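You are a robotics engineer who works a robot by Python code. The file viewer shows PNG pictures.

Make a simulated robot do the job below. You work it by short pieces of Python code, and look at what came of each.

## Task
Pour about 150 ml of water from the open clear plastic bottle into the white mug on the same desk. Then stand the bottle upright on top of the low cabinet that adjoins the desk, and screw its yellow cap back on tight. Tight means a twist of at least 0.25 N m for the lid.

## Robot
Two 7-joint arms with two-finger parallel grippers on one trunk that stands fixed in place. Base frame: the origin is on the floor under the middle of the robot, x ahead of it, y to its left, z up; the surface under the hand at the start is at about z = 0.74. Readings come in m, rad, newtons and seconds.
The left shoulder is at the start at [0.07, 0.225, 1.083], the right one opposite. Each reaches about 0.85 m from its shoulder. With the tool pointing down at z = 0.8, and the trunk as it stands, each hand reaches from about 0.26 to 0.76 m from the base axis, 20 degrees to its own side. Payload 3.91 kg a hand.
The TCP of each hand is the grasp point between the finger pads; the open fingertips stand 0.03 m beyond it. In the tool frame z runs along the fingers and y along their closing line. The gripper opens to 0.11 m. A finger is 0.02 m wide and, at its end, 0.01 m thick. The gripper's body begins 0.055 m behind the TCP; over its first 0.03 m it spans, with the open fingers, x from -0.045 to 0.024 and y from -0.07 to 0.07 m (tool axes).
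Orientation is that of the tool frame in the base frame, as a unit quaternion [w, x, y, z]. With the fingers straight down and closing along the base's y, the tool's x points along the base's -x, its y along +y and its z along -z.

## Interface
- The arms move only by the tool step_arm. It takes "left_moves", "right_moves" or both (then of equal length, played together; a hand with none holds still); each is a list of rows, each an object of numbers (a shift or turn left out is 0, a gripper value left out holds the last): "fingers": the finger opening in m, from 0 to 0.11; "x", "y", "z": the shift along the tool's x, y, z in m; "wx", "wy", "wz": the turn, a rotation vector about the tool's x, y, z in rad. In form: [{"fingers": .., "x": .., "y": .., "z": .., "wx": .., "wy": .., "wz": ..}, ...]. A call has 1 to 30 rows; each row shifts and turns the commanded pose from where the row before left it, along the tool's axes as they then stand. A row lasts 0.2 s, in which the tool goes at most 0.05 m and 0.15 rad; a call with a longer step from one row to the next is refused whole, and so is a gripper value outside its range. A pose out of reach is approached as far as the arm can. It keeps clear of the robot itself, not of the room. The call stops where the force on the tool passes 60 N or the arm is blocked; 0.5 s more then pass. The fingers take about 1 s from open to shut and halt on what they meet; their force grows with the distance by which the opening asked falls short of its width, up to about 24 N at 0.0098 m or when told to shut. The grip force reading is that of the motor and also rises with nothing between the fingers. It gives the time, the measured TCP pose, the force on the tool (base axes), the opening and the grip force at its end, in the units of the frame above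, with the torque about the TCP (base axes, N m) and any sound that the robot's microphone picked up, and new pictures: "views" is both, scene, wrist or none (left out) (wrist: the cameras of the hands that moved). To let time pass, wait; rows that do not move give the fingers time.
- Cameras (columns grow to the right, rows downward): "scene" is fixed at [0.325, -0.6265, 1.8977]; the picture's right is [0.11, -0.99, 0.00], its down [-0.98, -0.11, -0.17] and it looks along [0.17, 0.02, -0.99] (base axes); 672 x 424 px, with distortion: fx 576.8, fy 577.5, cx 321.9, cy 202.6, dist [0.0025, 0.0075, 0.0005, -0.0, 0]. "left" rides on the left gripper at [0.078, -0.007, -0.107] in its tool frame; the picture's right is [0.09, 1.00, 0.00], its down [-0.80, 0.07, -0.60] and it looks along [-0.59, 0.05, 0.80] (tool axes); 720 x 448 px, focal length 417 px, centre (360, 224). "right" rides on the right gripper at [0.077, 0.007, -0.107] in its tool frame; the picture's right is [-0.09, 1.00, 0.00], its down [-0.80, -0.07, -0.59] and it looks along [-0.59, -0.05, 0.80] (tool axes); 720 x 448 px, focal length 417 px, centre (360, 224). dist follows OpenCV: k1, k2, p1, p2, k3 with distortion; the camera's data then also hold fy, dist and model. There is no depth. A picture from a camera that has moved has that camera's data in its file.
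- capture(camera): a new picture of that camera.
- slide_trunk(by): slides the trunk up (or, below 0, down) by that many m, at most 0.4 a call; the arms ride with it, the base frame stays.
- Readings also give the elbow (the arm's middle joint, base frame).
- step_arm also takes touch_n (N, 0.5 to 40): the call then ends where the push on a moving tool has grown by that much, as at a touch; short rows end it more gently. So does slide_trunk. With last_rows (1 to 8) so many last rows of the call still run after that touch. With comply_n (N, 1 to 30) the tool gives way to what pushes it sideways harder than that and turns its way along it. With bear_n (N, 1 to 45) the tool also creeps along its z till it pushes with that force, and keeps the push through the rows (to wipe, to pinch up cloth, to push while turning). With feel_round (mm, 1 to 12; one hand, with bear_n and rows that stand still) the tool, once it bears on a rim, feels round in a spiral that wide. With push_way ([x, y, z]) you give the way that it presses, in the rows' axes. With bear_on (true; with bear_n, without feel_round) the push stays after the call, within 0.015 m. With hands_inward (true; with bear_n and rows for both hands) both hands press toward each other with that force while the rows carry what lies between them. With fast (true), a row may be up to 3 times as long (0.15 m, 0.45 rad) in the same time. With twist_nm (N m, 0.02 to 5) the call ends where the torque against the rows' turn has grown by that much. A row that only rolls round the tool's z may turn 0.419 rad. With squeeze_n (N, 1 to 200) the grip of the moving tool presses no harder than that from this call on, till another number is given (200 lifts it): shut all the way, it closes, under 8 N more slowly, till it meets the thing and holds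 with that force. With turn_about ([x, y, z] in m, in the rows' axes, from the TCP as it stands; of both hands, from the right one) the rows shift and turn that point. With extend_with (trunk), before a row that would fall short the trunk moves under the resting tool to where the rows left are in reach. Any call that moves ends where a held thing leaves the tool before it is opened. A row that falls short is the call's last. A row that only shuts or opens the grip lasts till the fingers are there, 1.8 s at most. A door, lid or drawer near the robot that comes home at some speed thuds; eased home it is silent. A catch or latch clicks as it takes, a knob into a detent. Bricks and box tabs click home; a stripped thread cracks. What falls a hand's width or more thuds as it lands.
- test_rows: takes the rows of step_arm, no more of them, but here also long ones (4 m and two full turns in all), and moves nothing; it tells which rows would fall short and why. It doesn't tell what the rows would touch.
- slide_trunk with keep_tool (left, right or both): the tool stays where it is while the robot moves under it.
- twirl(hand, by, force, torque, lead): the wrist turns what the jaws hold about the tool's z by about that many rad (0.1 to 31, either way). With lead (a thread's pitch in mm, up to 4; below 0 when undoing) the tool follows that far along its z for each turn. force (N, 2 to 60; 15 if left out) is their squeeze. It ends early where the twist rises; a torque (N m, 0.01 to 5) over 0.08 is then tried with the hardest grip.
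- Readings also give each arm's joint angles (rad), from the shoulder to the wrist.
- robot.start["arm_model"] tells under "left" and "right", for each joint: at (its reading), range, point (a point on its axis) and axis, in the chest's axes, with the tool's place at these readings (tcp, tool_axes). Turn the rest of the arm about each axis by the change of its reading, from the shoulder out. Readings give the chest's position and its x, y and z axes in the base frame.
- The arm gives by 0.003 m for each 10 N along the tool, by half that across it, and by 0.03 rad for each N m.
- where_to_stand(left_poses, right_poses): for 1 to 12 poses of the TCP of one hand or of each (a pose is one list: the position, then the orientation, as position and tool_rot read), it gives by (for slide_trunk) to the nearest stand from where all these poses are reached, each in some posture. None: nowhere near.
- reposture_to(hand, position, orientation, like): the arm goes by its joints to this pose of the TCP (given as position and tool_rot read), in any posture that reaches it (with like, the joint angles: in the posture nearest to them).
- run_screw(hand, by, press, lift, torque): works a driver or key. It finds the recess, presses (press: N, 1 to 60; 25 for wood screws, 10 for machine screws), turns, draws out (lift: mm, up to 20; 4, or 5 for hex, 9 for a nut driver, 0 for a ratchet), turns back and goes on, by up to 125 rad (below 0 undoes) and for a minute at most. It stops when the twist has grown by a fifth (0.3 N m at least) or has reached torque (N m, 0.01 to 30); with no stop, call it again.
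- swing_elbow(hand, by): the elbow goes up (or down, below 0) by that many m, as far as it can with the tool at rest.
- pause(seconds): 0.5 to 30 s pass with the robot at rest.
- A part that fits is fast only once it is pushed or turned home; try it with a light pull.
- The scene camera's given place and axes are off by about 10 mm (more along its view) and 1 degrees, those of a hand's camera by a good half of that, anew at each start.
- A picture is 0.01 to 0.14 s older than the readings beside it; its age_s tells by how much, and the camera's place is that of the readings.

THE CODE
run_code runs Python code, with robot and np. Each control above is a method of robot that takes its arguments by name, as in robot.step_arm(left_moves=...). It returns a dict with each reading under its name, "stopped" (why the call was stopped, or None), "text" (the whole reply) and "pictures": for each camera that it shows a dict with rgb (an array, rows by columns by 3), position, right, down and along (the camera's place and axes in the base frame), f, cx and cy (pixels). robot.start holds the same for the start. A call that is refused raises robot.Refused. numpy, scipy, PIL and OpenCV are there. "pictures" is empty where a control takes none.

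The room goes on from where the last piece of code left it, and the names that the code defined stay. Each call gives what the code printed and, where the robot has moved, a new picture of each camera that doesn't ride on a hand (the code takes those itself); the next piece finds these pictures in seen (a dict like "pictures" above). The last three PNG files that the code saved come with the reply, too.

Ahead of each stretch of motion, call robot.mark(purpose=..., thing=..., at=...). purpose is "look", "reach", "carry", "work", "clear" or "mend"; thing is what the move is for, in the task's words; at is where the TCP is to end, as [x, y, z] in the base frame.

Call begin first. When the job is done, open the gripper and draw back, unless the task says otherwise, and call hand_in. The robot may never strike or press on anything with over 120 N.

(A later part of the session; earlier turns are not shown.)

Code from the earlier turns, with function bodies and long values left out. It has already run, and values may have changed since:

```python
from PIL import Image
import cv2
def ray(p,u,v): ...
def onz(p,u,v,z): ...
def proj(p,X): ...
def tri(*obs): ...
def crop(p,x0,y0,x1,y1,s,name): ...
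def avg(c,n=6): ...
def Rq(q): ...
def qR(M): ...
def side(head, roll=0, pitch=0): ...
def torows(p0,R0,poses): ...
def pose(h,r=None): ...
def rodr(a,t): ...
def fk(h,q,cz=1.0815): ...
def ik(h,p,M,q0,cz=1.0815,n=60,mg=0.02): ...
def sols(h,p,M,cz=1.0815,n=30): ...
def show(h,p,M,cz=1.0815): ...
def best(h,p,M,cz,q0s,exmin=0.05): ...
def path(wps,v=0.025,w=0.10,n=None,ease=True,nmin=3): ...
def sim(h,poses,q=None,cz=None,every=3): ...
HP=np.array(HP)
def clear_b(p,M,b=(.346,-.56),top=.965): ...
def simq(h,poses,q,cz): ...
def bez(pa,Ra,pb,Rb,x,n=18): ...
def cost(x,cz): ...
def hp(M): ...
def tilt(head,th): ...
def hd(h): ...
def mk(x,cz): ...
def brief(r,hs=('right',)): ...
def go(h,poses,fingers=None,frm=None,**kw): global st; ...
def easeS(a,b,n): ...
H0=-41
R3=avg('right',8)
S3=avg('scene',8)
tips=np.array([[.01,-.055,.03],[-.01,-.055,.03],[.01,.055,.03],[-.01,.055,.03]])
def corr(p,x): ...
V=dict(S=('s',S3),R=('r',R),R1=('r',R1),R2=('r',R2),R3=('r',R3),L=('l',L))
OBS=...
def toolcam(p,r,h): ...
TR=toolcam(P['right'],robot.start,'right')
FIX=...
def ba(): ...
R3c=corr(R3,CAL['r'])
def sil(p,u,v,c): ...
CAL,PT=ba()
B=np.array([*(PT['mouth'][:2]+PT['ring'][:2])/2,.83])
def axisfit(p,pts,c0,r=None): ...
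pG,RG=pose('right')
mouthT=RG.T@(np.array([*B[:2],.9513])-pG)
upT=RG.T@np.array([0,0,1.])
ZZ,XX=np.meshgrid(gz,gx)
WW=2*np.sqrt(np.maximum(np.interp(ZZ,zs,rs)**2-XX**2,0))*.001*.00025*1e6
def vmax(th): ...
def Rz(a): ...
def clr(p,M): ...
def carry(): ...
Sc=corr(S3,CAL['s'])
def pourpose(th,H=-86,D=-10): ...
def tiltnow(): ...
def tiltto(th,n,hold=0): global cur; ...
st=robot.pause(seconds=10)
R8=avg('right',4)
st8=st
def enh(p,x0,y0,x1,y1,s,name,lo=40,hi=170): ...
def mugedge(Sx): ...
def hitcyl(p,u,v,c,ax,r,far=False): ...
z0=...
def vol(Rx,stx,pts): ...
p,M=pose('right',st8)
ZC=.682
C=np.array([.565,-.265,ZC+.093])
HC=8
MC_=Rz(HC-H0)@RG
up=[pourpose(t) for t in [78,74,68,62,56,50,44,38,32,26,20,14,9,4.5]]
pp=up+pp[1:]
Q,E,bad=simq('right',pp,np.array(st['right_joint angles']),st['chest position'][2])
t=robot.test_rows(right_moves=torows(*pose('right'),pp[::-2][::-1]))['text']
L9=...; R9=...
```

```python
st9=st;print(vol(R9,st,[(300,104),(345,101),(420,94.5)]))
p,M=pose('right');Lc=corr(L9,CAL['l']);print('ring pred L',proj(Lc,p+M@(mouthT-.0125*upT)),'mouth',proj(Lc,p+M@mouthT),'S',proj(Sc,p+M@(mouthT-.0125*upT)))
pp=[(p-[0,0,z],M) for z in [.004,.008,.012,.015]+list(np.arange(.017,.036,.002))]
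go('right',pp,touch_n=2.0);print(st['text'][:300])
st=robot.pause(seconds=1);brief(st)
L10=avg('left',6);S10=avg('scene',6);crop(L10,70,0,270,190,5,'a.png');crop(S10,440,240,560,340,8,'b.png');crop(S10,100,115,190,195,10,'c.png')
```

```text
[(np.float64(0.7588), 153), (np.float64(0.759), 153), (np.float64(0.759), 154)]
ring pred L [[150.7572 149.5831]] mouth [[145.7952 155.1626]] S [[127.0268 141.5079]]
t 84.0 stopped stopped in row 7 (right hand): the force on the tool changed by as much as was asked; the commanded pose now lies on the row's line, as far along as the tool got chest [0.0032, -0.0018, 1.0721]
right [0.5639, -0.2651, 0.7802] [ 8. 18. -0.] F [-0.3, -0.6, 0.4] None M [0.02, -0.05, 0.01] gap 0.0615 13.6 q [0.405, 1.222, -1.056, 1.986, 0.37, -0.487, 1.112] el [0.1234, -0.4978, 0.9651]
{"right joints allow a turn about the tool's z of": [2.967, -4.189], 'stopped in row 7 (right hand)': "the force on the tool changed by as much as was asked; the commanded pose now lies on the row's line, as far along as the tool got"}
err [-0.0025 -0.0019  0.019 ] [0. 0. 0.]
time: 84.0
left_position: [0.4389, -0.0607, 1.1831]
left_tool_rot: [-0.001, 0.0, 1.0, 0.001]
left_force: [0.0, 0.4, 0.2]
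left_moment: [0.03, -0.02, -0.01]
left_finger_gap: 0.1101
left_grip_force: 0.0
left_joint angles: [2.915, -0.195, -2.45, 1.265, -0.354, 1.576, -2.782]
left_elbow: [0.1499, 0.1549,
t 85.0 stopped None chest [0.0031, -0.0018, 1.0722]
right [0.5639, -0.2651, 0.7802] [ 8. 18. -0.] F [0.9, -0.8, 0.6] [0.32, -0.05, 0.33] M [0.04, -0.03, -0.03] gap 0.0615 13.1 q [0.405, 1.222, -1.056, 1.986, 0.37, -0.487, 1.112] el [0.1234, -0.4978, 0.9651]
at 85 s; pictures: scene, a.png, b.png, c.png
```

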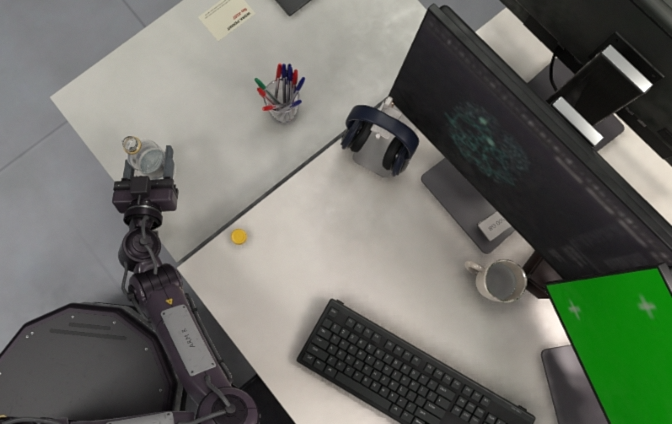

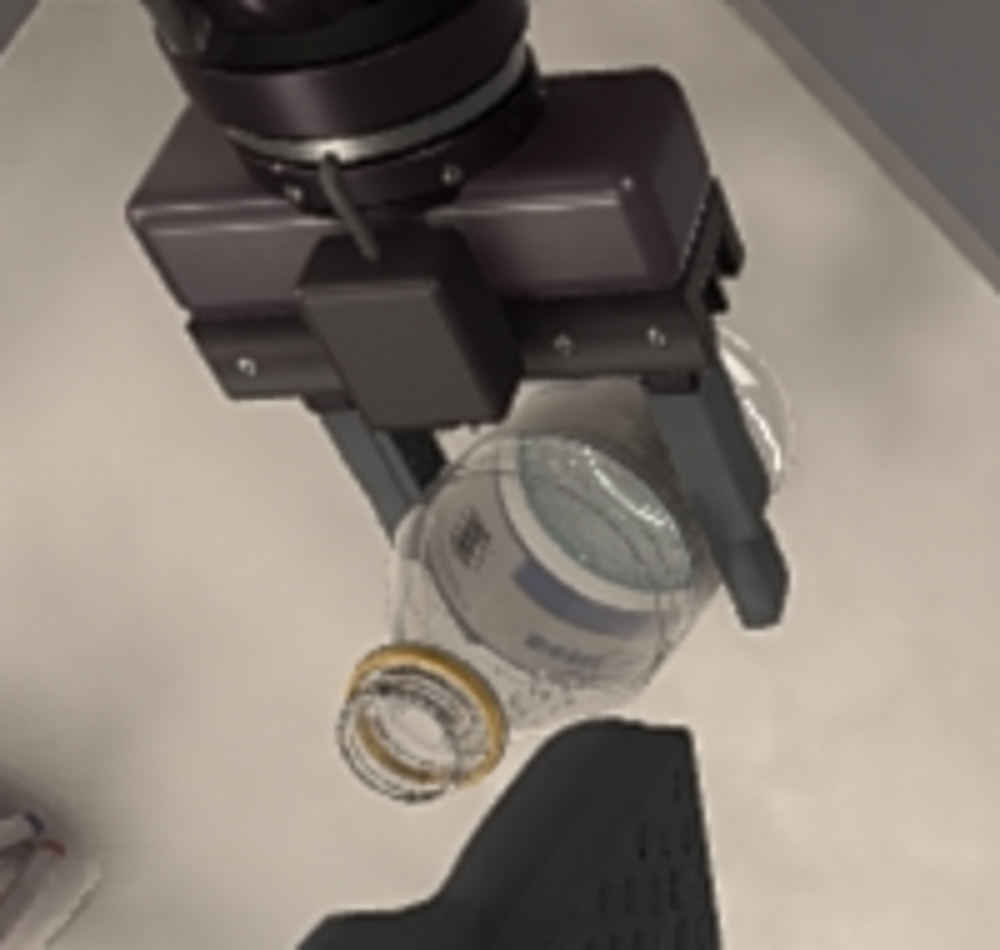

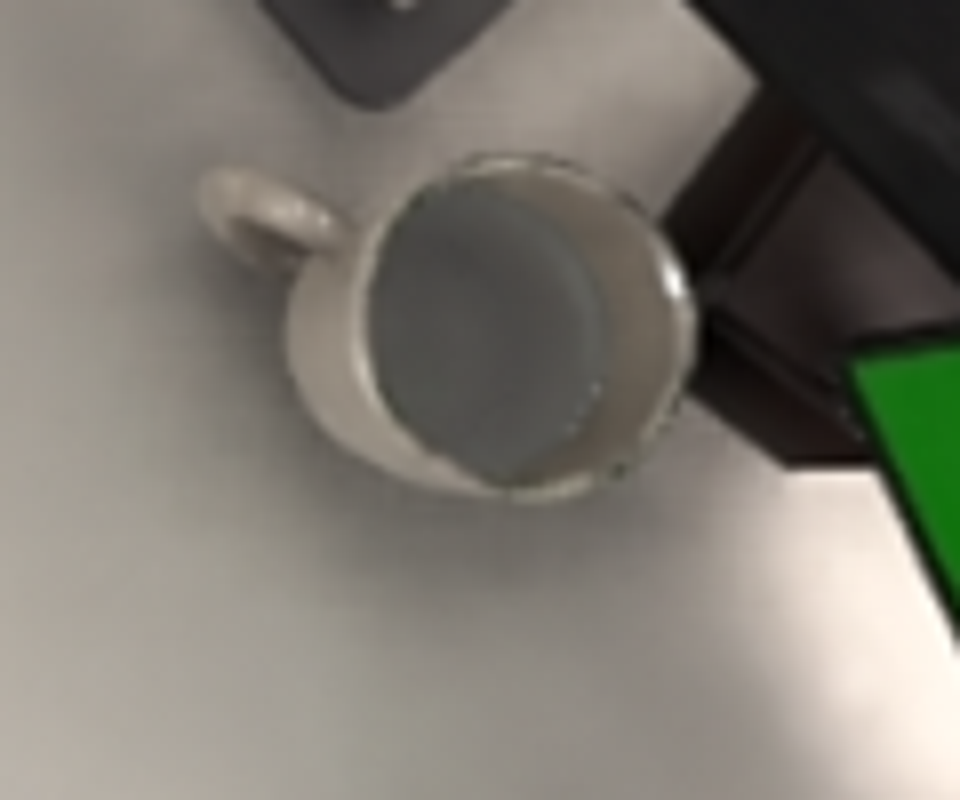

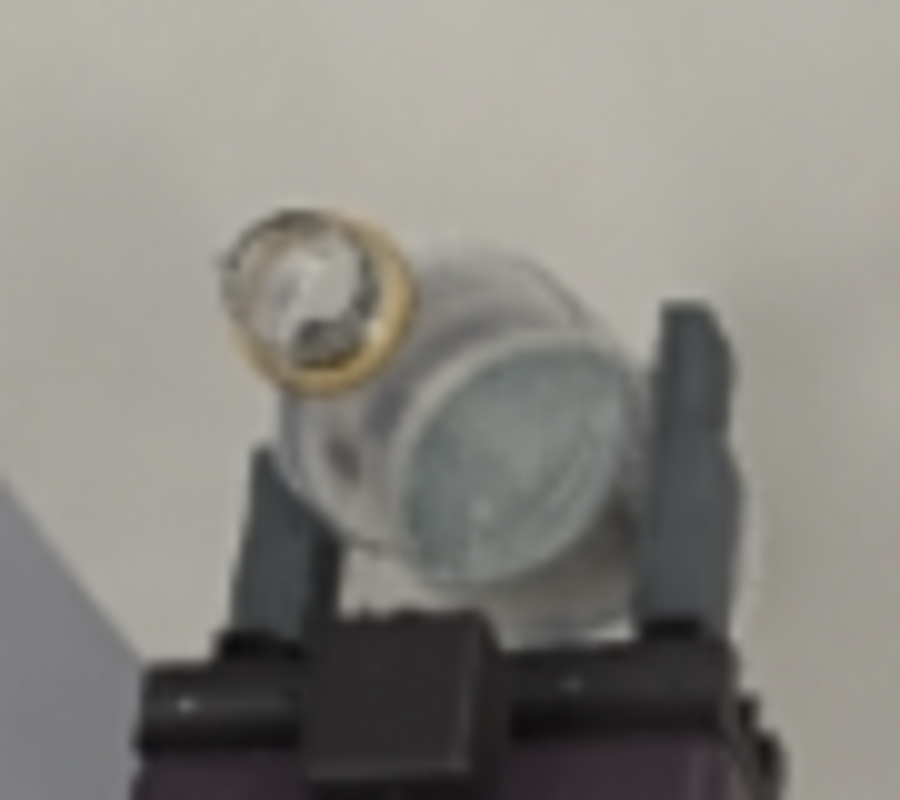

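```python
pC,RC=pose('right');MO=pC+RC@mouthT;print(MO,tri((Sc,130,143.5),(corr(L10,CAL['l']),150.8,147.2)))
CAP=PT['cap'].copy()
def down(h): return side(h,180,90)
qr=np.array(st['right_joint angles']);ql=np.array(st['left_joint angles']);cz=st['chest position'][2];pl,Rl=pose('left')
def slide(h,q,pM,c0,c1):
    for c_ in np.linspace(c0,c1,8):q,ok=ik(h,*pM,q,c_)
    return q
def rpath(Y,n=None): return path([(pC,RC),(pC-.055*hd(8)+[0,0,.025],side(8,180,22)),([.475,-.33,.835],side(Y*.5,180,50)),(CAP+[0,0,.075],down(Y))],n=n)
for dz in [0,.05,.1]:
  for Y in [0,-30]:
    q=slide('right',qr,(pC,RC),cz,cz+dz)
    a=rpath(Y);Q,E,bad=simq('right',a+[(CAP+[0,0,.02],down(Y))],q,cz+dz)
    Q2,E2,bad2=simq('right',path([(CAP+[0,0,.02],down(Y)),(CAP+[.02,.03,.16],down(Y)),(MO+[0,0,.06],down(Y)),(MO+[0,0,.02],down(Y))]),Q[-1],cz+dz)
    print(dz,Y,bad,Q[-1].round(2),E.min(0),bad2,Q2[-1].round(2),E2[-1],Q2[:,4].min())
  for HL in [-50,-65]:
    M=side(HL,0,10);G=np.r_[MO[:2],.772]
    Q,E,bad=simq('left',path([(pl+[0,0,dz],Rl),(G-.11*M[:,2]+[0,0,.05],M),(G-.06*M[:,2],M),(G,M)]),ql,cz+dz);print('   left',HL,bad,Q[-1].round(2),E[-1],Q.min(0).round(2),Q.max(0).round(2))
```

```text
[ 0.5663 -0.2637  0.9019] (array([ 0.5684, -0.2648,  0.8987]), [0.001, 0.001])
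0 0 0 [ 2.03  1.28 -2.27  1.64 -1.31  0.11  1.9 ] [ 0.0846 -0.5258  0.9741] 0 [ 2.2   0.54 -2.29  1.36 -1.33  0.59  2.26] [ 0.2916 -0.3666  1.2186] -1.46608
0 -30 0 [ 2.03  1.28 -2.27  1.64 -1.31  0.11  2.43] [ 0.0928 -0.5246  0.9742] 0 [ 2.2   0.54 -2.29  1.36 -1.33  0.59  2.79] [ 0.2916 -0.3666  1.2186] -1.46608
   left -50 0 [ 1.18 -0.06 -1.99  1.13  0.39 -0.37 -1.71] [0.3431 0.1868 0.9529] [ 1.18 -0.19 -2.44  1.13 -0.57 -0.58 -2.76] [ 2.89  0.55 -1.93  1.98  0.48  1.56 -1.71]
   left -65 0 [ 1.15 -0.01 -1.87  1.06  0.27  0.02 -1.8 ] [0.3412 0.2017 0.945 ] [ 1.15 -0.19 -2.44  1.06 -0.56 -0.13 -2.76] [ 2.89  0.54 -1.87  1.8   0.3   1.57 -1.8 ]
0.05 0 0 [ 1.45  1.3  -1.71  1.57 -1.31 -0.03  1.83] [ 0.0923 -0.5249  0.9959] 0 [ 2.03  0.6  -2.16  1.36 -1.35  0.44  2.26] [ 0.3034 -0.3822  1.2286] -1.46608
0.05 -30 0 [ 1.45  1.3  -1.71  1.57 -1.31 -0.03  2.36] [ 0.1001 -0.5217  0.9959] 0 [ 2.03  0.6  -2.16  1.36 -1.35  0.44  2.79] [ 0.3034 -0.3822  1.2286] -1.46608
   left -50 0 [ 1.05 -0.13 -2.    0.94  0.45 -0.27 -1.75] [0.3228 0.168  0.97  ] [ 1.05 -0.18 -2.44  0.94 -0.55 -0.51 -2.76] [ 2.89  0.53 -1.98  1.96  0.56  1.56 -1.75]
   left -65 0 [ 1.04 -0.09 -1.89  0.86  0.33  0.12 -1.84] [0.3229 0.1789 0.9666] [ 1.04 -0.19 -2.44  0.86 -0.54 -0.07 -2.76] [ 2.89  0.52 -1.89  1.79  0.37  1.56 -1.84]
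0.1 0 0 [ 0.87  1.23 -1.12  1.46 -1.33 -0.19  1.72] [ 0.0997 -0.5225  1.0182] 0 [ 1.82  0.66 -1.96  1.32 -1.39  0.25  2.22] [ 0.3125 -0.3936  1.2288] -1.46608
0.1 -30 0 [ 0.87  1.23 -1.12  1.46 -1.33 -0.19  2.25] [ 0.1051 -0.5168  1.0182] 0 [ 1.82  0.66 -1.96  1.32 -1.39  0.25  2.75] [ 0.3125 -0.3937  1.2288] -1.46608
   left -50 0 [ 0.91 -0.23 -2.01  0.67  0.5  -0.13 -1.76] [0.2926 0.1386 0.9895] [ 0.91 -0.23 -2.44  0.67 -0.53 -0.43 -2.76] [ 2.89  0.51 -2.01  1.94  0.61  1.56 -1.76]
   left -65 0 [ 0.9  -0.21 -1.88  0.57  0.37  0.27 -1.86] [0.2937 0.1416 0.9895] [ 0.9  -0.21 -2.44  0.57 -0.52 -0.   -2.76] [ 2.89  0.49 -1.88  1.77  0.42  1.56 -1.86]
at 85 s; pictures: none, as the robot has not moved
```

```python
Y=-5;HL=-62;ML=side(HL,0,10);GL=np.r_[MO[:2],.775]-.002*hd(HL)
N=26
a=path([(pC,RC),(pC-.055*hd(8)+[0,0,.025],side(8,180,22)),([.47,-.335,.835],side(3,180,52)),(CAP+[0,0,.062],down(Y))],n=N)
b=path([(pl,Rl),(GL-.125*hd(HL)+[0,0,.2],side(HL,0,18)),(GL-.11*hd(HL)+[0,0,.14],side(HL,0,10))],n=N)
for h,pp,q in(('right',a,qr),('left',b,ql)):
    Q,E,bad=simq(h,pp,q,cz);print(h,bad,np.abs(np.diff(Q,axis=0)).max(0).round(2))
    rows=torows(*pose(h),pp);print(max(np.linalg.norm([r['wx'],r['wy'],r['wz']]) for r in rows))
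for (p1,M1),(p2,M2) in list(zip(a,b))[::2]:
    X1=p1+HP@M1.T;X2=p2+HP@M2.T;over=((X1[:,:2]-[.366,-.337])@[.7,.71])<.015
    print(p1.round(3),hp(M1),p2.round(3),hp(M2),np.linalg.norm(X1[:,None]-X2,axis=2).min().round(3),round(clear_b(p1,M1,MO,MO[2])[0],3),round(clear_b(p2,M2,MO,MO[2])[0],3),X1[over,2].min().round(3) if over.any() else None)
print(robot.test_rows(right_moves=torows(pC,RC,a),left_moves=torows(pl,Rl,b))['text'])
print(robot.test_rows(right_moves=torows(pC,RC,a+[(CAP+[0,0,.02],down(Y)),(CAP+[.02,.03,.16],down(Y)),(MO+[0,0,.06],down(Y)),(MO+[0,0,.02],down(Y))]))['text'])
```

```text
right 0 [0.4  0.06 0.43 0.07 0.16 0.06 0.13]
0.06014727401675285
left 0 [0.08 0.06 0.07 0.05 0.15 0.11 0.11]
0.10497320288559918
[ 0.558 -0.265  0.783] [ 8. 19. -0.] [ 0.44  -0.062  1.183] [-127.   89.   -1.] 0.299 0.012 0.297 None
[ 0.531 -0.268  0.794] [ 8. 20. -0.] [ 0.445 -0.067  1.181] [-117.   82.   -6.] 0.289 0.02 0.294 None
[ 0.509 -0.273  0.805] [ 8. 22.  0.] [ 0.452 -0.074  1.174] [-112.   74.  -12.] 0.282 0.026 0.287 0.765
[ 0.497 -0.281  0.815] [ 7. 29.  0.] [ 0.458 -0.081  1.163] [-107.   67.  -16.] 0.261 0.027 0.277 0.795
[ 0.487 -0.295  0.824] [ 6. 36.  0.] [ 0.464 -0.089  1.149] [-102.   59.  -19.] 0.238 0.027 0.264 0.798
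[ 0.48  -0.311  0.831] [ 5. 43.  0.] [ 0.471 -0.097  1.131] [-97.  52. -21.] 0.211 0.029 0.247 0.821
[ 0.473 -0.328  0.835] [ 4. 49.  0.] [ 0.477 -0.106  1.109] [-92.  45. -20.] 0.187 0.036 0.228 0.841
[ 0.466 -0.345  0.835] [ 3. 56.  0.] [ 0.483 -0.115  1.086] [-86.  38. -19.] 0.169 0.045 0.205 0.832
[ 0.459 -0.364  0.834] [ 2. 63.  1.] [ 0.489 -0.124  1.06 ] [-81.  32. -15.] 0.156 0.057 0.181 0.802
[ 0.453 -0.384  0.831] [ 1. 70.  1.] [ 0.495 -0.133  1.031] [-74.  27. -11.] 0.147 0.072 0.155 0.799
[ 0.447 -0.406  0.827] [ 0. 76.  1.] [ 0.501 -0.143  1.001] [-68.  22.  -5.] 0.145 0.089 0.13 0.795
[ 0.442 -0.429  0.821] [-0. 83.  0.] [ 0.508 -0.153  0.969] [-62.  17.  -0.] 0.149 0.109 0.108 0.79
[ 0.438 -0.449  0.814] [-1. 89.  0.] [ 0.513 -0.163  0.925] [-62.  11.  -0.] 0.159 0.122 0.085 0.784
every row is in reach
every row is in reach
at 85 s; pictures: scene
```

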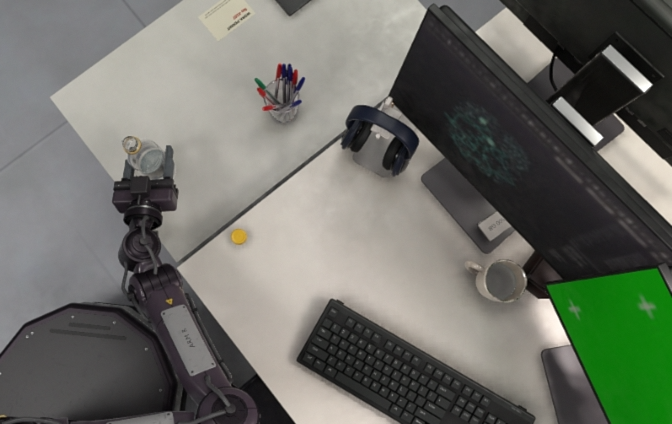

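```python
a=path([(pC,RC),(pC-.02*hd(8)+[0,0,.025],side(8,180,19)),(pC-.052*hd(8)+[0,0,.045],side(8,180,25)),([.47,-.335,.84],side(3,180,54)),(CAP+[0,0,.062],down(Y))],n=N)
ra,rb=torows(pC,RC,a),torows(pl,Rl,b);ra[17]['fingers']=.052
print(min(clear_b(*x_,MO,MO[2])[0] for x_ in a[2:]))
t=robot.test_rows(right_moves=ra,left_moves=rb)['text'];print(t);assert t.startswith('every')
robot.mark(purpose='clear',thing='bottle',at=pC.tolist())
st=robot.step_arm(right_moves=[dict(fingers=.11)]);brief(st)
assert st['right_finger_gap']>.1
robot.mark(purpose='reach',thing='yellow cap (right hand); bottle (left hand)',at=(CAP+[0,0,.02]).tolist())
st=robot.step_arm(right_moves=ra,left_moves=rb);brief(st,('right','left'));st11=st
R11=avg('right',6);L11=avg('left',6);S11=avg('scene',6);crop(R11,0,0,720,448,2,'a.png');crop(L11,0,0,720,448,2,'b.png')
```

```text
0.020114748147516952
every row is in reach
t 86.2 stopped None chest [0.0031, -0.0018, 1.0722]
right [0.5644, -0.2647, 0.78] [ 8. 18. -0.] F [0.3, -0.7, -0.1] [0.02, 0.06, -0.07] M [-0.03, 0.02, -0.03] gap 0.11 0.0 q [0.405, 1.22, -1.054, 1.984, 0.367, -0.487, 1.115] el [0.1271, -0.5009, 0.9685]
{"right joints allow a turn about the tool's z of": [2.967, -4.189]}
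t 92.7 stopped None chest [0.004, -0.0015, 1.0721]
right [0.4387, -0.4538, 0.8109] [87. 90.  0.] F [0.4, -0.9, 0.4] None M [0.0, 0.02, -0.03] gap 0.0523 0.1 q [2.04, 1.321, -2.117, 1.662, -1.468, 0.103, 1.974] el [0.1552, -0.5126, 1.1033]
left [0.5151, -0.1632, 0.9171] [-62.  10.  -0.] F [-0.3, 0.5, 0.7] None M [-0.01, -0.03, 0.0] gap 0.1101 0.1 q [1.52, 0.456, -1.883, 1.838, 0.168, -0.305, -1.656] el [0.3451, 0.3406, 1.0516]
{"left joints allow a turn about the tool's z of": [1.745, -5.76], "right joints allow a turn about the tool's z of": [1.047, -4.887]}
at 93 s; pictures: scene, a.png, b.png
```

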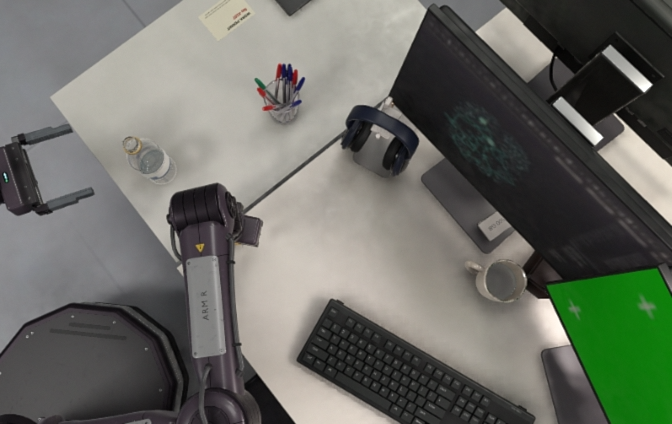

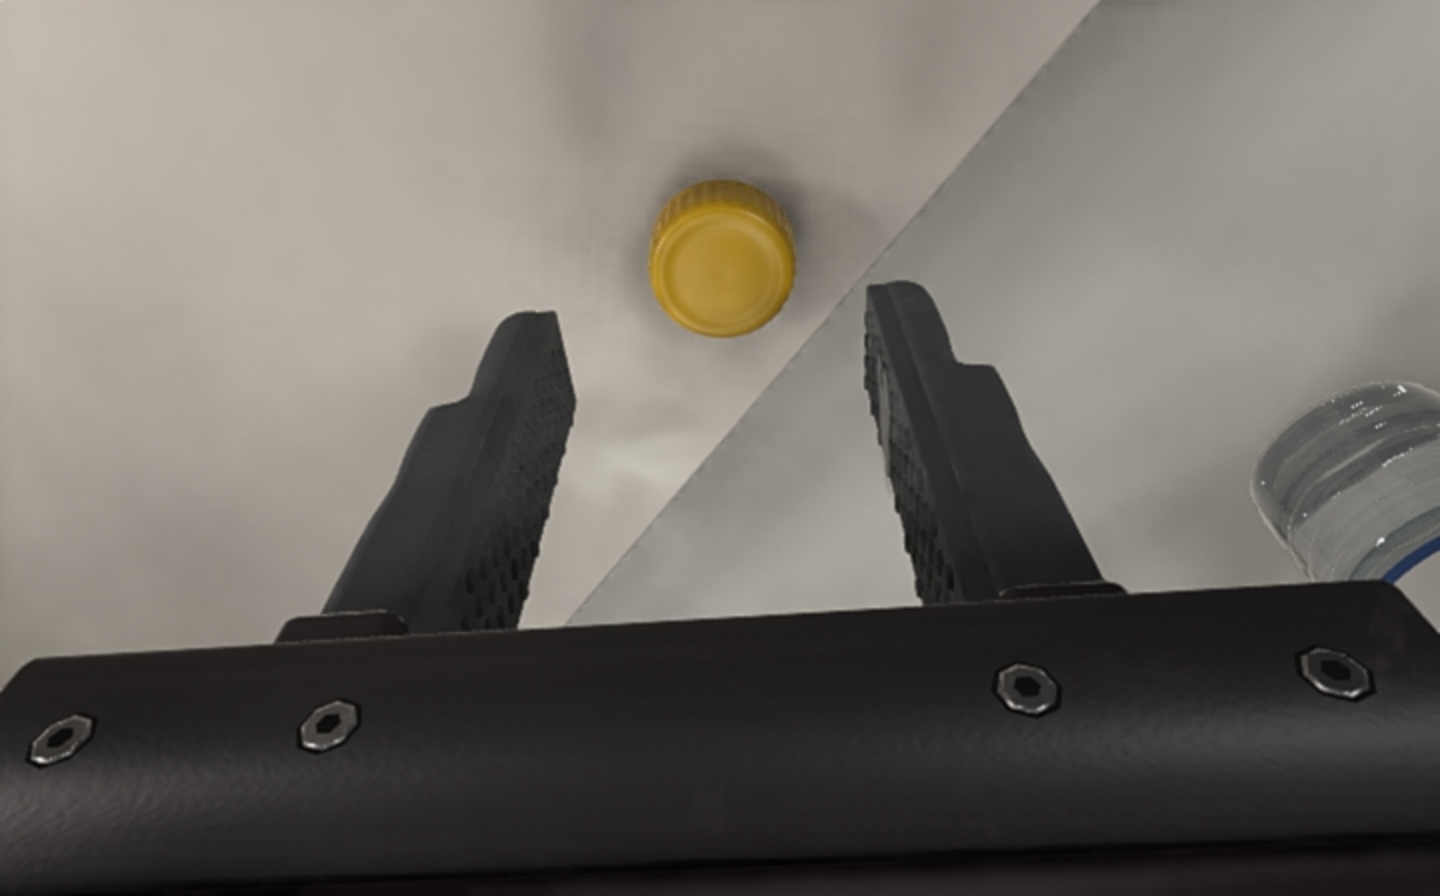

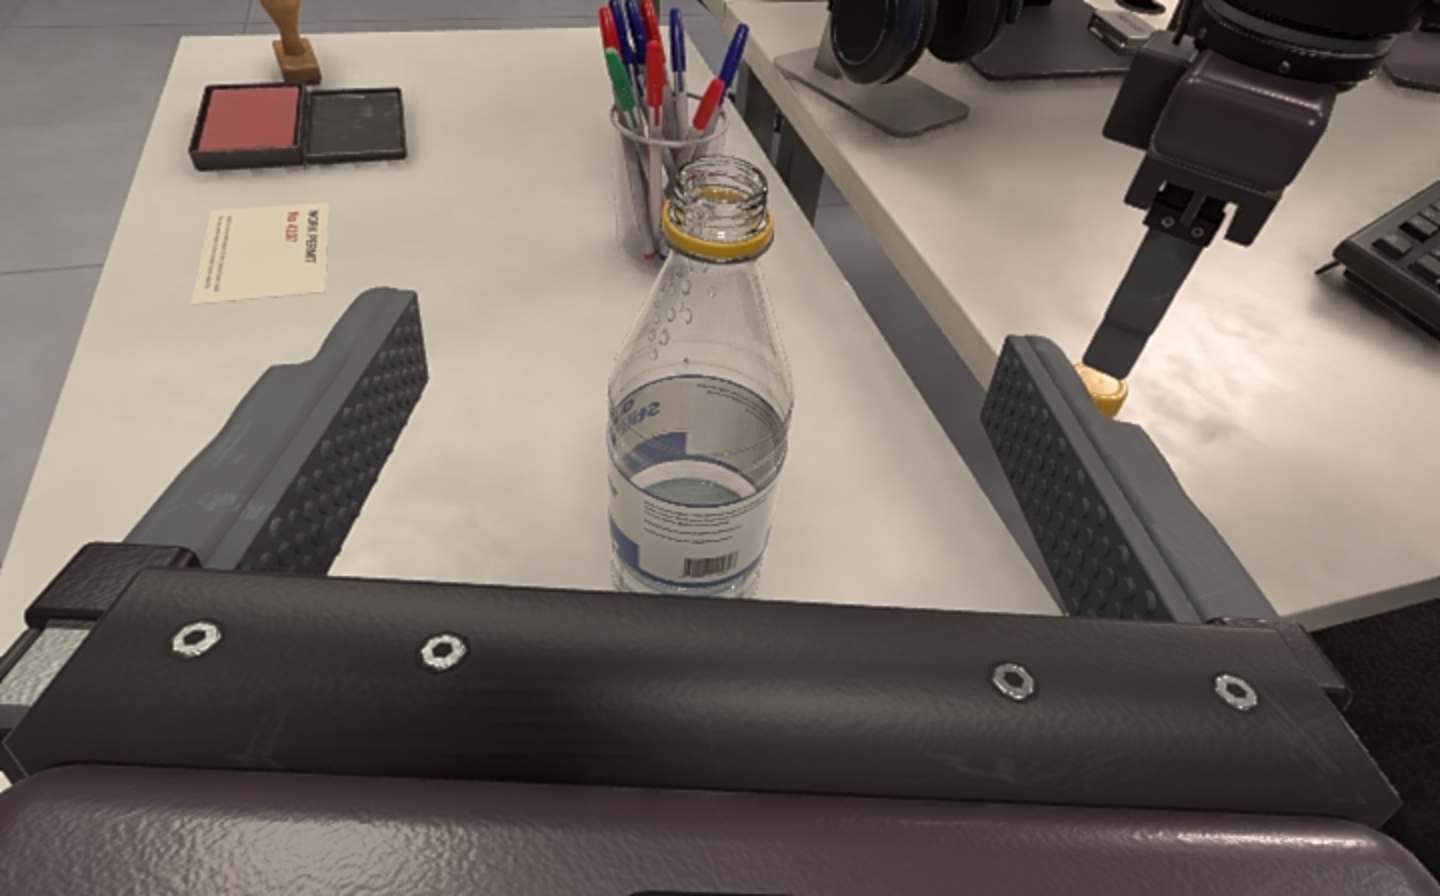

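```python
V.update(R11=('r',R11),L11=('l',L11),L10=('l',L10))
OBS['cap']+=[('R11',361.5,135.5)]
OBS['mouth2']=[('L11',361.8,90.5),('L10',150.8,147.2),('S',130,143.5)]
FIX.append(('r',TR,tips*[1,.0523/.11,1],np.array([(277.5,156),(288.5,201),(433.5,143),(432.5,190)]),2.))
CAL,PT=ba();print(PT)
Sc=corr(S3,CAL['s']);Rc=corr(R11,CAL['r']);Lc=corr(L11,CAL['l']);c=PT['cap']
def circ(c,r,M=np.eye(3),n=60):
    t=np.linspace(0,2*np.pi,n);return c+r*(np.outer(np.cos(t),M[:,0])+np.outer(np.sin(t),M[:,1]))
def overlay(p,curves,box,s,name):
    x0,y0,x1,y1=box;im=np.array(Image.fromarray(p['rgb'][y0:y1,x0:x1]).resize(((x1-x0)*s,(y1-y0)*s),Image.BICUBIC))
    for X,col in curves:
        for u,v in (proj(p,X)-[x0,y0])*s:cv2.circle(im,(int(u),int(v)),2,col,-1)
    Image.fromarray(im).save(name)
overlay(Rc,[(circ(c,.0145),(255,0,0)),(circ(c-[0,0,.012],.0152),(0,0,255))],(300,70,420,190),8,'a.png')
pT,RT=pose('right')
overlay(Lc,[(circ(c,.0145),(255,0,0)),(circ(c-[0,0,.012],.0152),(0,0,255)),(pT+(tips*[1,.0523/.11,1])@RT.T,(0,255,0))],(510,140,600,230),10,'b.png')
overlay(Lc,[(circ(PT['mouth2'],.0125),(255,0,0)),(circ(PT['mouth2']-[0,0,.0105],.0156),(0,0,255))],(315,60,405,150),10,'c.png')
print(RT.T@(c-pT),RT.T@(R11['position']-pT),RT)
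```

```text
res [ 0.1 -0.2  1.5 -0.2  0.3  0.7  0.7  0.1  2.1  1.5 -1.4 -0.   0.2  0.3 -0.9  0.6  0.3  0.8  1.   0.1  0.3  0.1  0.6 -0.  -0.3 -0.1 -0.2  0.3 -1.5
 -0.6  0.5 -0.  -0.8 -0.  -0.8  0.3  0.4 -0.2 -0.5  0.6 -0.1  0.3  0.4 -0.  -1.1  0.5  0.2 -0.  -0.   1.1  0.  -4.1 -0.  -0.1 -0.1 -0.4 -0.8  0.1
  0.2 -0.3 -0.1 -0.6 -1.  -0.2  0.   0.  -0.6 -0.   0.7 -0.3  0.   0.1  0.2  0.   0.   0.1  0.1 -0.   0.3  0.5  1.1  0.3  0.6  0.5  0.1  0.   0.9
  0.1 -0.  -0.  -0.  -0.4 -0.  -0.3  0.4 -0.8  0.6  1.2 -0.5 -0.8 -0.6  1.   0.  -0.8  0.1  1.1  0.1 -0.6 -0.2  1.7 -0.6 -1.4  0.8 -0.   0.8 -0.9
  0.9  0.9 -0.8 -0.7 -0.5  1.1]
{'s': array([ 0.001 , -0.0014,  0.0124, -0.0026,  0.0036,  0.0081]), 'r': array([ 0.003 ,  0.0004,  0.0085,  0.0106, -0.0099, -0.    ]), 'l': array([ 0.0006,  0.001 , -0.0038,  0.0044,  0.0021,  0.0058])}
{'cap': array([ 0.4378, -0.4528,  0.7487]), 'mouth': array([ 0.3497, -0.5624,  0.9513]), 'ring': array([ 0.3495, -0.563 ,  0.9387]), 'cab': array([0.7059, 0.0033, 0.682 ]), 'desk': array([ 0.366 , -0.3369,  0.7329]), 'gb': array([ 0.3971, -1.0246,  0.8484]), 'gt': array([ 0.4154, -1.0585,  1.1317]), 'c1': array([ 0.3577, -1.0528,  0.901 ]), 'c2': array([ 0.3664, -1.0736,  1.0794]), 'mug': array([ 0.3974, -0.9558,  0.8353]), 'spot': array([ 0.627 , -0.8497,  1.0281]), 'hook': array([ 0.6061, -0.6954,  0.9613]), 'mouth2': array([ 0.5682, -0.2645,  0.8981])}
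[0.001  0.0007 0.0622] [ 0.0775  0.0059 -0.1051] [[-0.9961  0.0879  0.0002]
 [ 0.0879  0.9961  0.004 ]
 [ 0.0002  0.004  -1.    ]]
at 93 s; pictures: a.png, b.png, c.png
```

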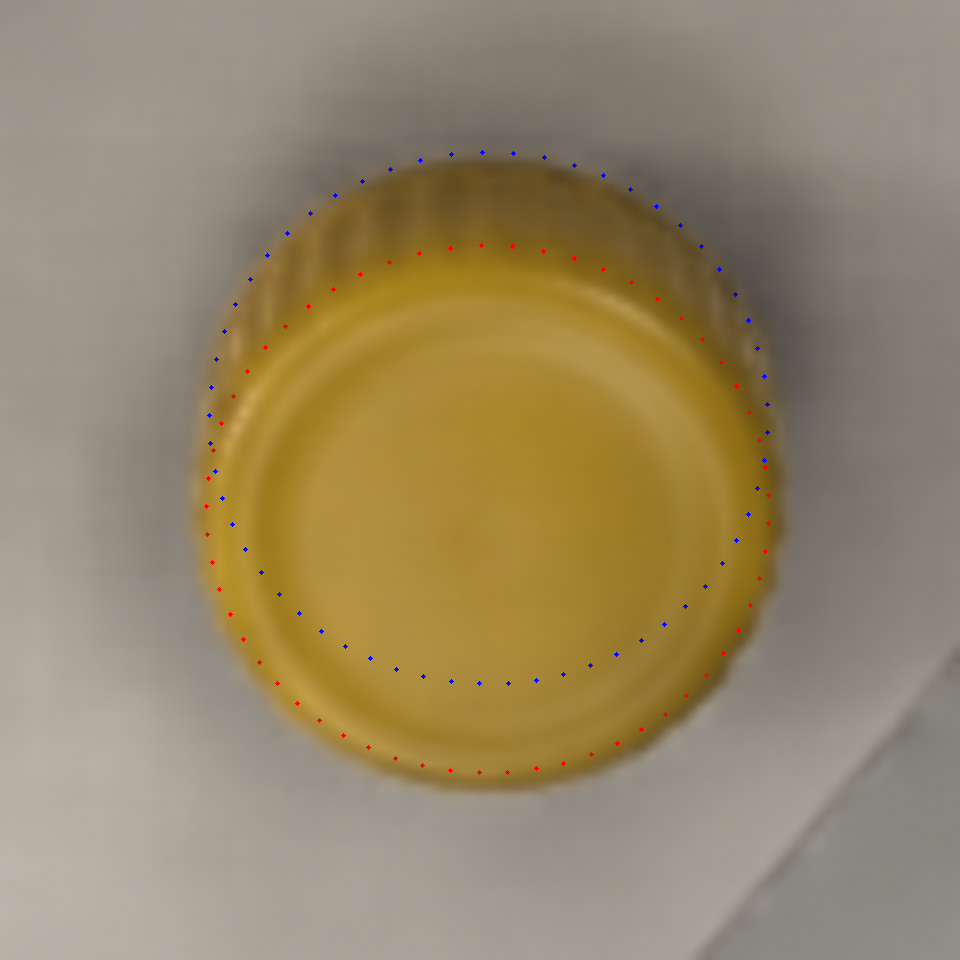

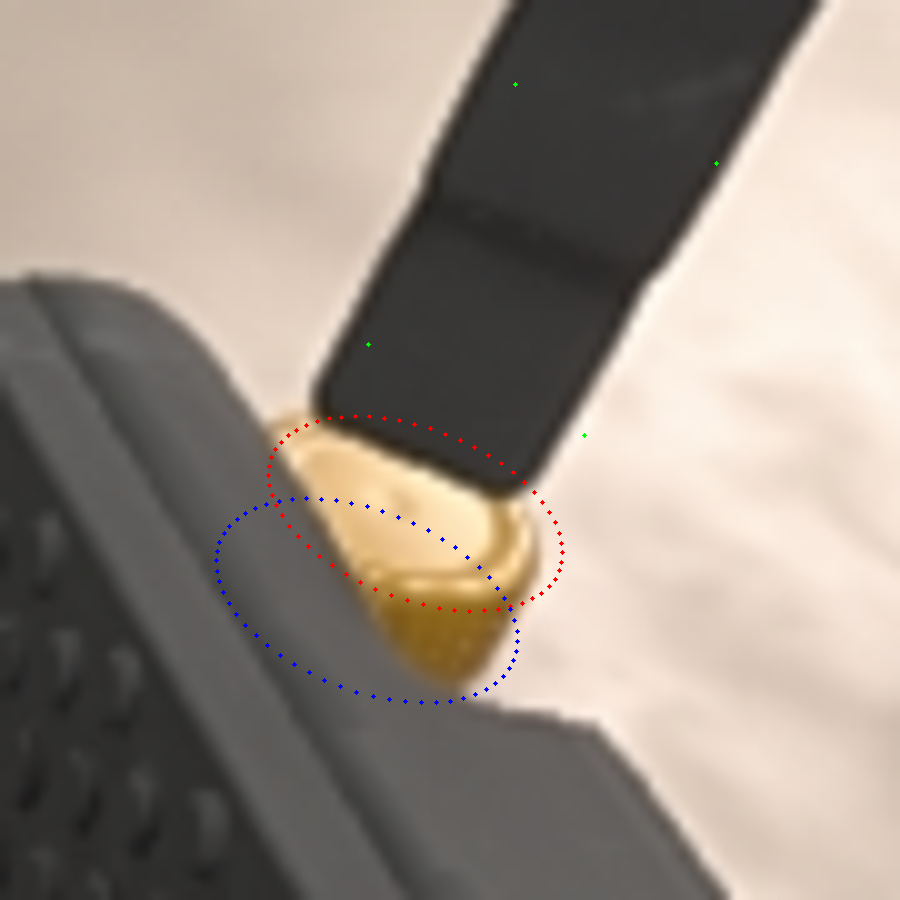

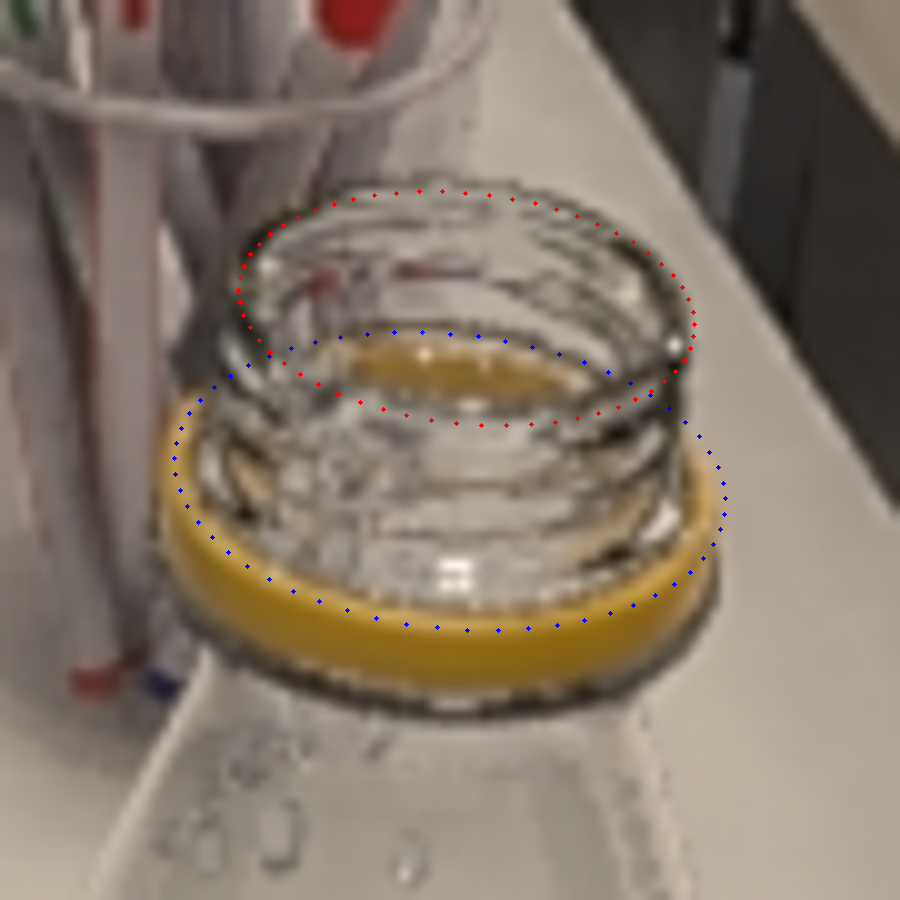

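```python
CAP=PT['cap'].copy();M2=PT['mouth2'].copy();GL=np.r_[M2[:2],.78]-.002*hd(HL)
pr,Rr=pose('right');pl,Rl=pose('left');N=14
a=path([(pr,Rr),(np.r_[CAP[:2],.774],down(Y))],n=N)
b=path([(pl,Rl),(GL-.065*hd(HL)+[0,0,.035],ML),(GL,ML)],n=N)
print([round(clear_b(*x_,M2,M2[2])[0],3) for x_ in b])
ra,rb=torows(pr,Rr,a),torows(pl,Rl,b)
t=robot.test_rows(right_moves=ra,left_moves=rb)['text'];print(t);assert t.startswith('every')
robot.mark(purpose='reach',thing='yellow cap (right hand); bottle (left hand)',at=[*map(float,CAP[:2]),.769])
st=robot.step_arm(right_moves=ra,left_moves=rb);brief(st,('right','left'));st12=st
R12=avg('right',6);L12=avg('left',6);S12=avg('scene',6);crop(L12,0,0,720,448,2,'b.png')
overlay(corr(R12,CAL['r']),[(circ(CAP,.0145),(255,0,0)),(circ(CAP-[0,0,.012],.0152),(0,0,255))],(240,90,480,270),5,'a.png');crop(S12,60,110,200,220,7,'c.png')
```

```text
[np.float64(0.082), np.float64(0.079), np.float64(0.075), np.float64(0.063), np.float64(0.052), np.float64(0.046), np.float64(0.038), np.float64(0.033), np.float64(0.028), np.float64(0.023), np.float64(0.021), np.float64(0.021), np.float64(0.021), np.float64(0.018)]
every row is in reach
t 96.0 stopped None chest [0.0038, -0.0024, 1.0727]
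right [0.438, -0.4527, 0.7746] [87. 90.  0.] F [0.5, 0.1, -0.4] None M [0.02, 0.01, 0.01] gap 0.0523 0.1 q [1.957, 1.316, -2.133, 1.658, -1.37, 0.077, 1.981] el [0.1602, -0.5098, 1.0952]
left [0.5657, -0.2652, 0.7787] [-62.  10.  -0.] F [0.2, 0.0, 0.0] None M [0.02, 0.03, -0.02] gap 0.1101 0.0 q [1.196, -0.007, -1.927, 1.119, 0.325, -0.096, -1.754] el [0.3453, 0.2058, 0.9557]
{"left joints allow a turn about the tool's z of": [1.745, -3.316], "right joints allow a turn about the tool's z of": [1.047, -4.887]}
at 96 s; pictures: scene, b.png, a.png, c.png
```

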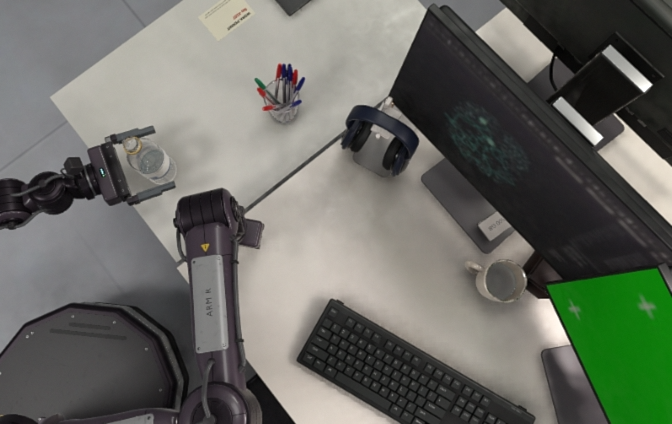

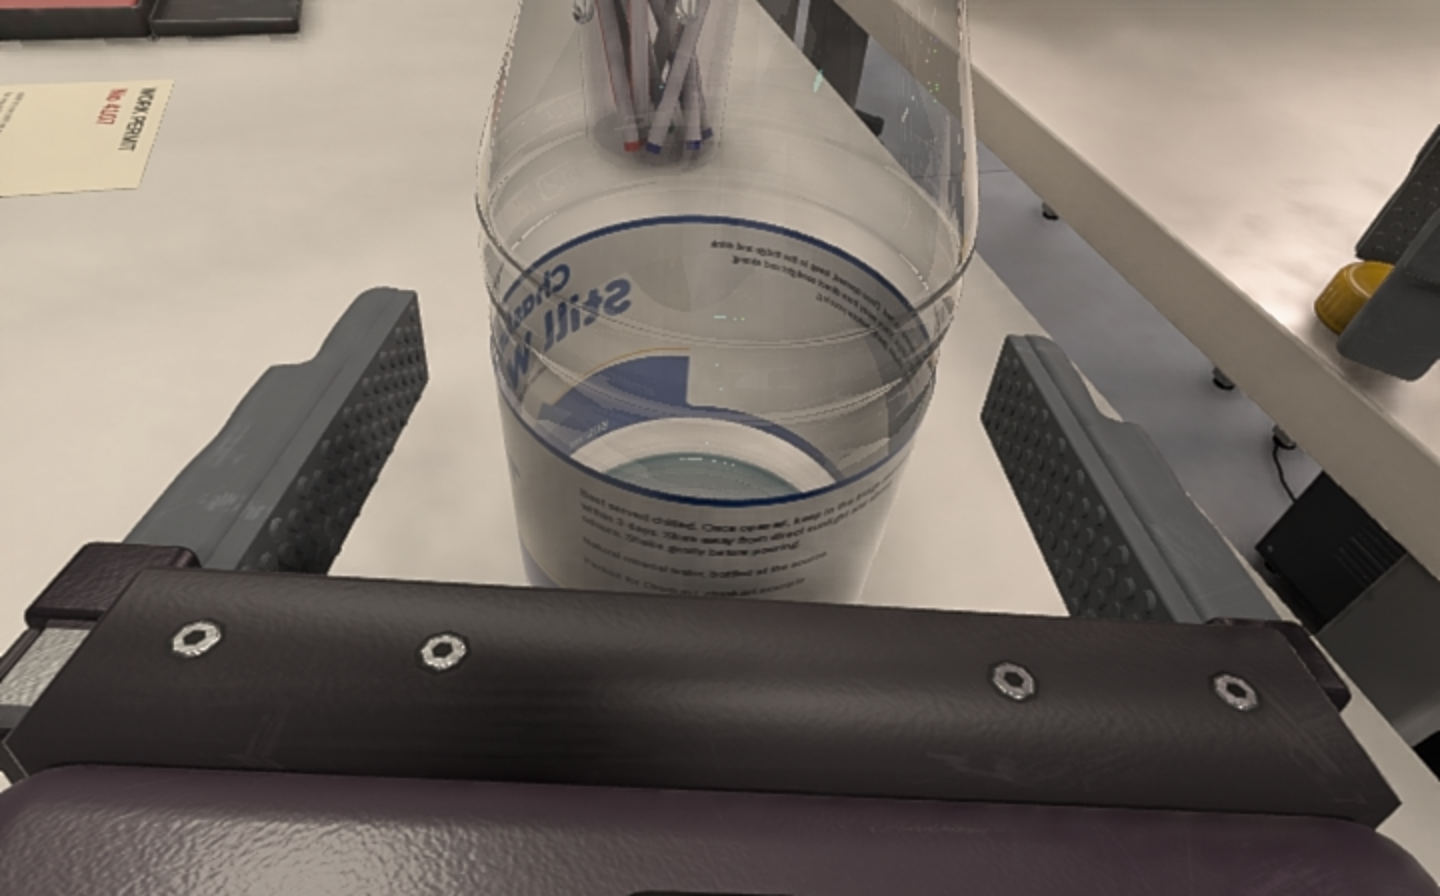

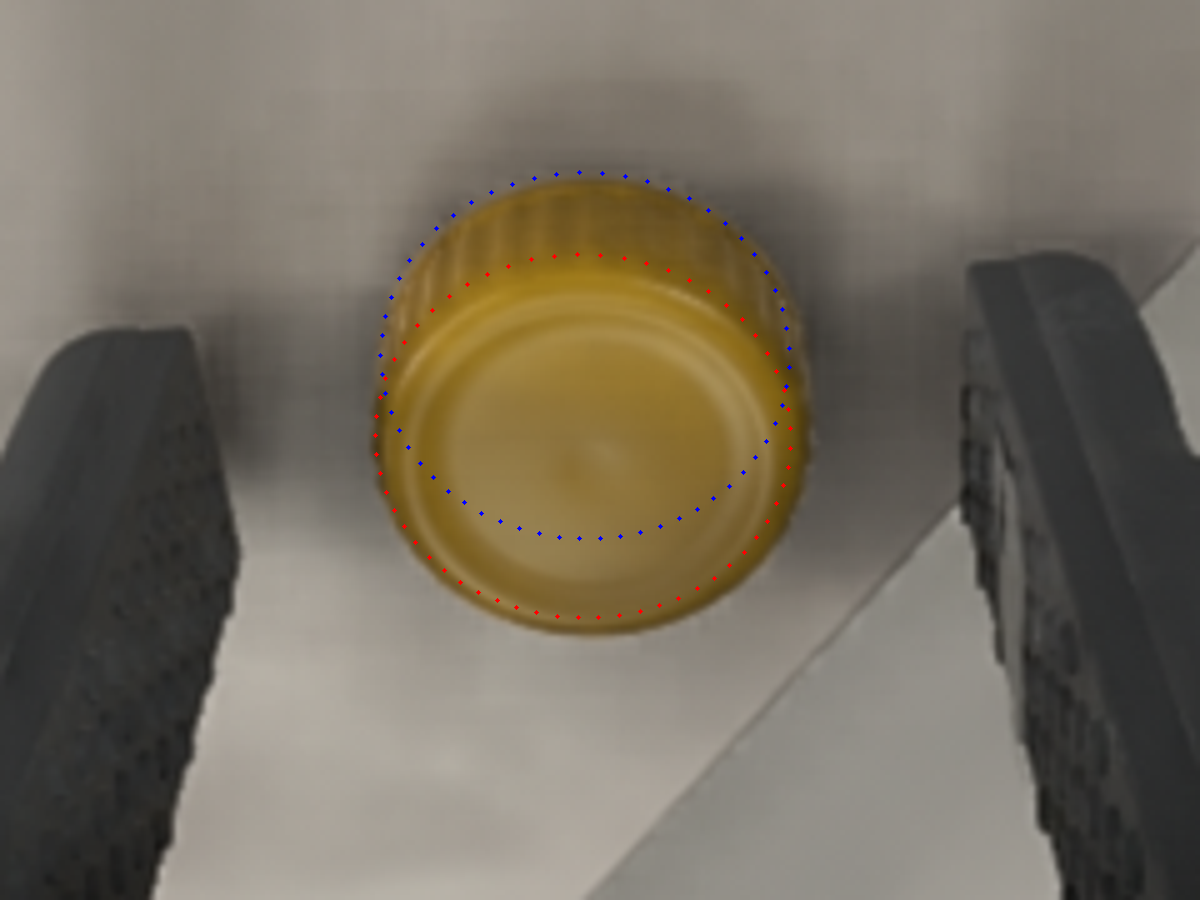

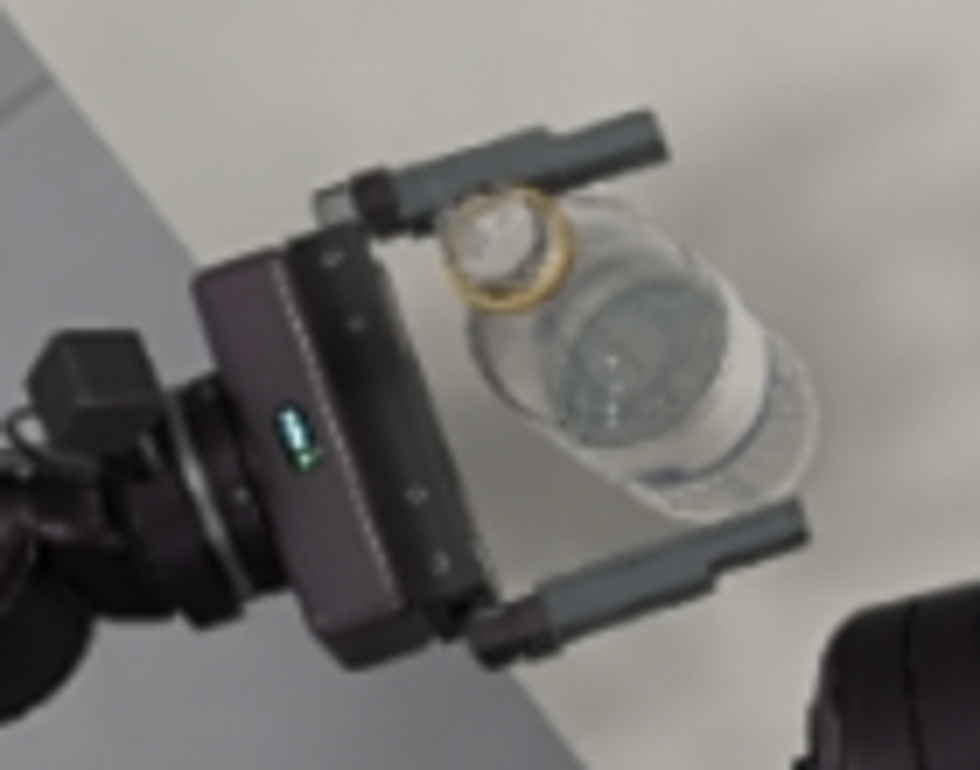

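```python
pr,Rr=pose('right');pl,Rl=pose('left')
c,e=axisfit(corr(L12,CAL['l']),[(250,205),(262,285),(456,225),(431,297)],M2,.032);offl=Rl.T@(np.r_[c,pl[2]]-pl);print(c,e,offl,Rl.T@(L12['position']-pl))
cc=onz(corr(R12,CAL['r']),358.6,181,.749);offr=Rr.T@(cc-pr);print(cc,offr,Rr.T@(R12['position']-pr),tri((corr(R12,CAL['r']),358.6,181),(corr(R11,CAL['r']),361.5,136)))
dz=pr[2]-.7693
st=robot.step_arm(right_moves=[dict(z=dz/3,fingers=.042),dict(z=dz/3),dict(z=dz/3)],touch_n=3);brief(st)
if not st['stopped'] and abs(offl[1])<.003:
    st=robot.step_arm(right_moves=[dict(fingers=0.),{},{}],left_moves=[dict(fingers=0.),{},{}],squeeze_n=20);brief(st,('right','left'))
st13=st;R13=avg('right',6);L13=avg('left',6);S13=avg('scene',6);crop(R13,240,90,480,270,5,'a.png');crop(L13,0,0,720,448,2,'b.png');crop(S13,60,110,200,220,7,'c.png')
```

```text
[ 0.5674 -0.2655] 0.00011184195861732582 [ 0.0002 -0.0014  0.0011] [ 0.0764 -0.0068 -0.1069]
[ 0.4384 -0.4522  0.749 ] [-0.0003  0.0004  0.0256] [ 0.0781  0.0064 -0.1077] (array([ 0.4372, -0.4522,  0.751 ]), [0.0002, 0.0002])
t 96.9 stopped None chest [0.0037, -0.0022, 1.0727]
right [0.4371, -0.4525, 0.7701] [-138.   90.   -0.] F [0.6, -0.2, 1.4] None M [0.02, 0.02, -0.02] gap 0.0423 0.0 q [1.943, 1.312, -2.136, 1.658, -1.358, 0.068, 1.986] el [0.1613, -0.5097, 1.0946]
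{"right joints allow a turn about the tool's z of": [1.047, -4.887]}
t 99.3 stopped None chest [0.0037, -0.0021, 1.0727]
right [0.4368, -0.4523, 0.7701] [177.  90.  -0.] F [0.3, 0.2, 1.2] [0.11, -0.12, 0.75] M [-0.03, -0.01, -0.02] gap 0.031 18.8 q [1.943, 1.312, -2.136, 1.656, -1.358, 0.072, 1.984] el [0.1613, -0.5097, 1.0946]
left [0.5655, -0.2651, 0.7803] [-62.  10.  -0.] F [1.3, -0.6, 0.6] [0.09, 0.02, 0.19] M [-0.03, -0.03, 0.01] gap 0.0594 18.5 q [1.197, -0.005, -1.923, 1.121, 0.319, -0.096, -1.751] el [0.3465, 0.2058, 0.9563]
{"left joints allow a turn about the tool's z of": [1.745, -3.316], "right joints allow a turn about the tool's z of": [1.047, -4.887]}
at 99 s; pictures: scene, a.png, b.png, c.png
```

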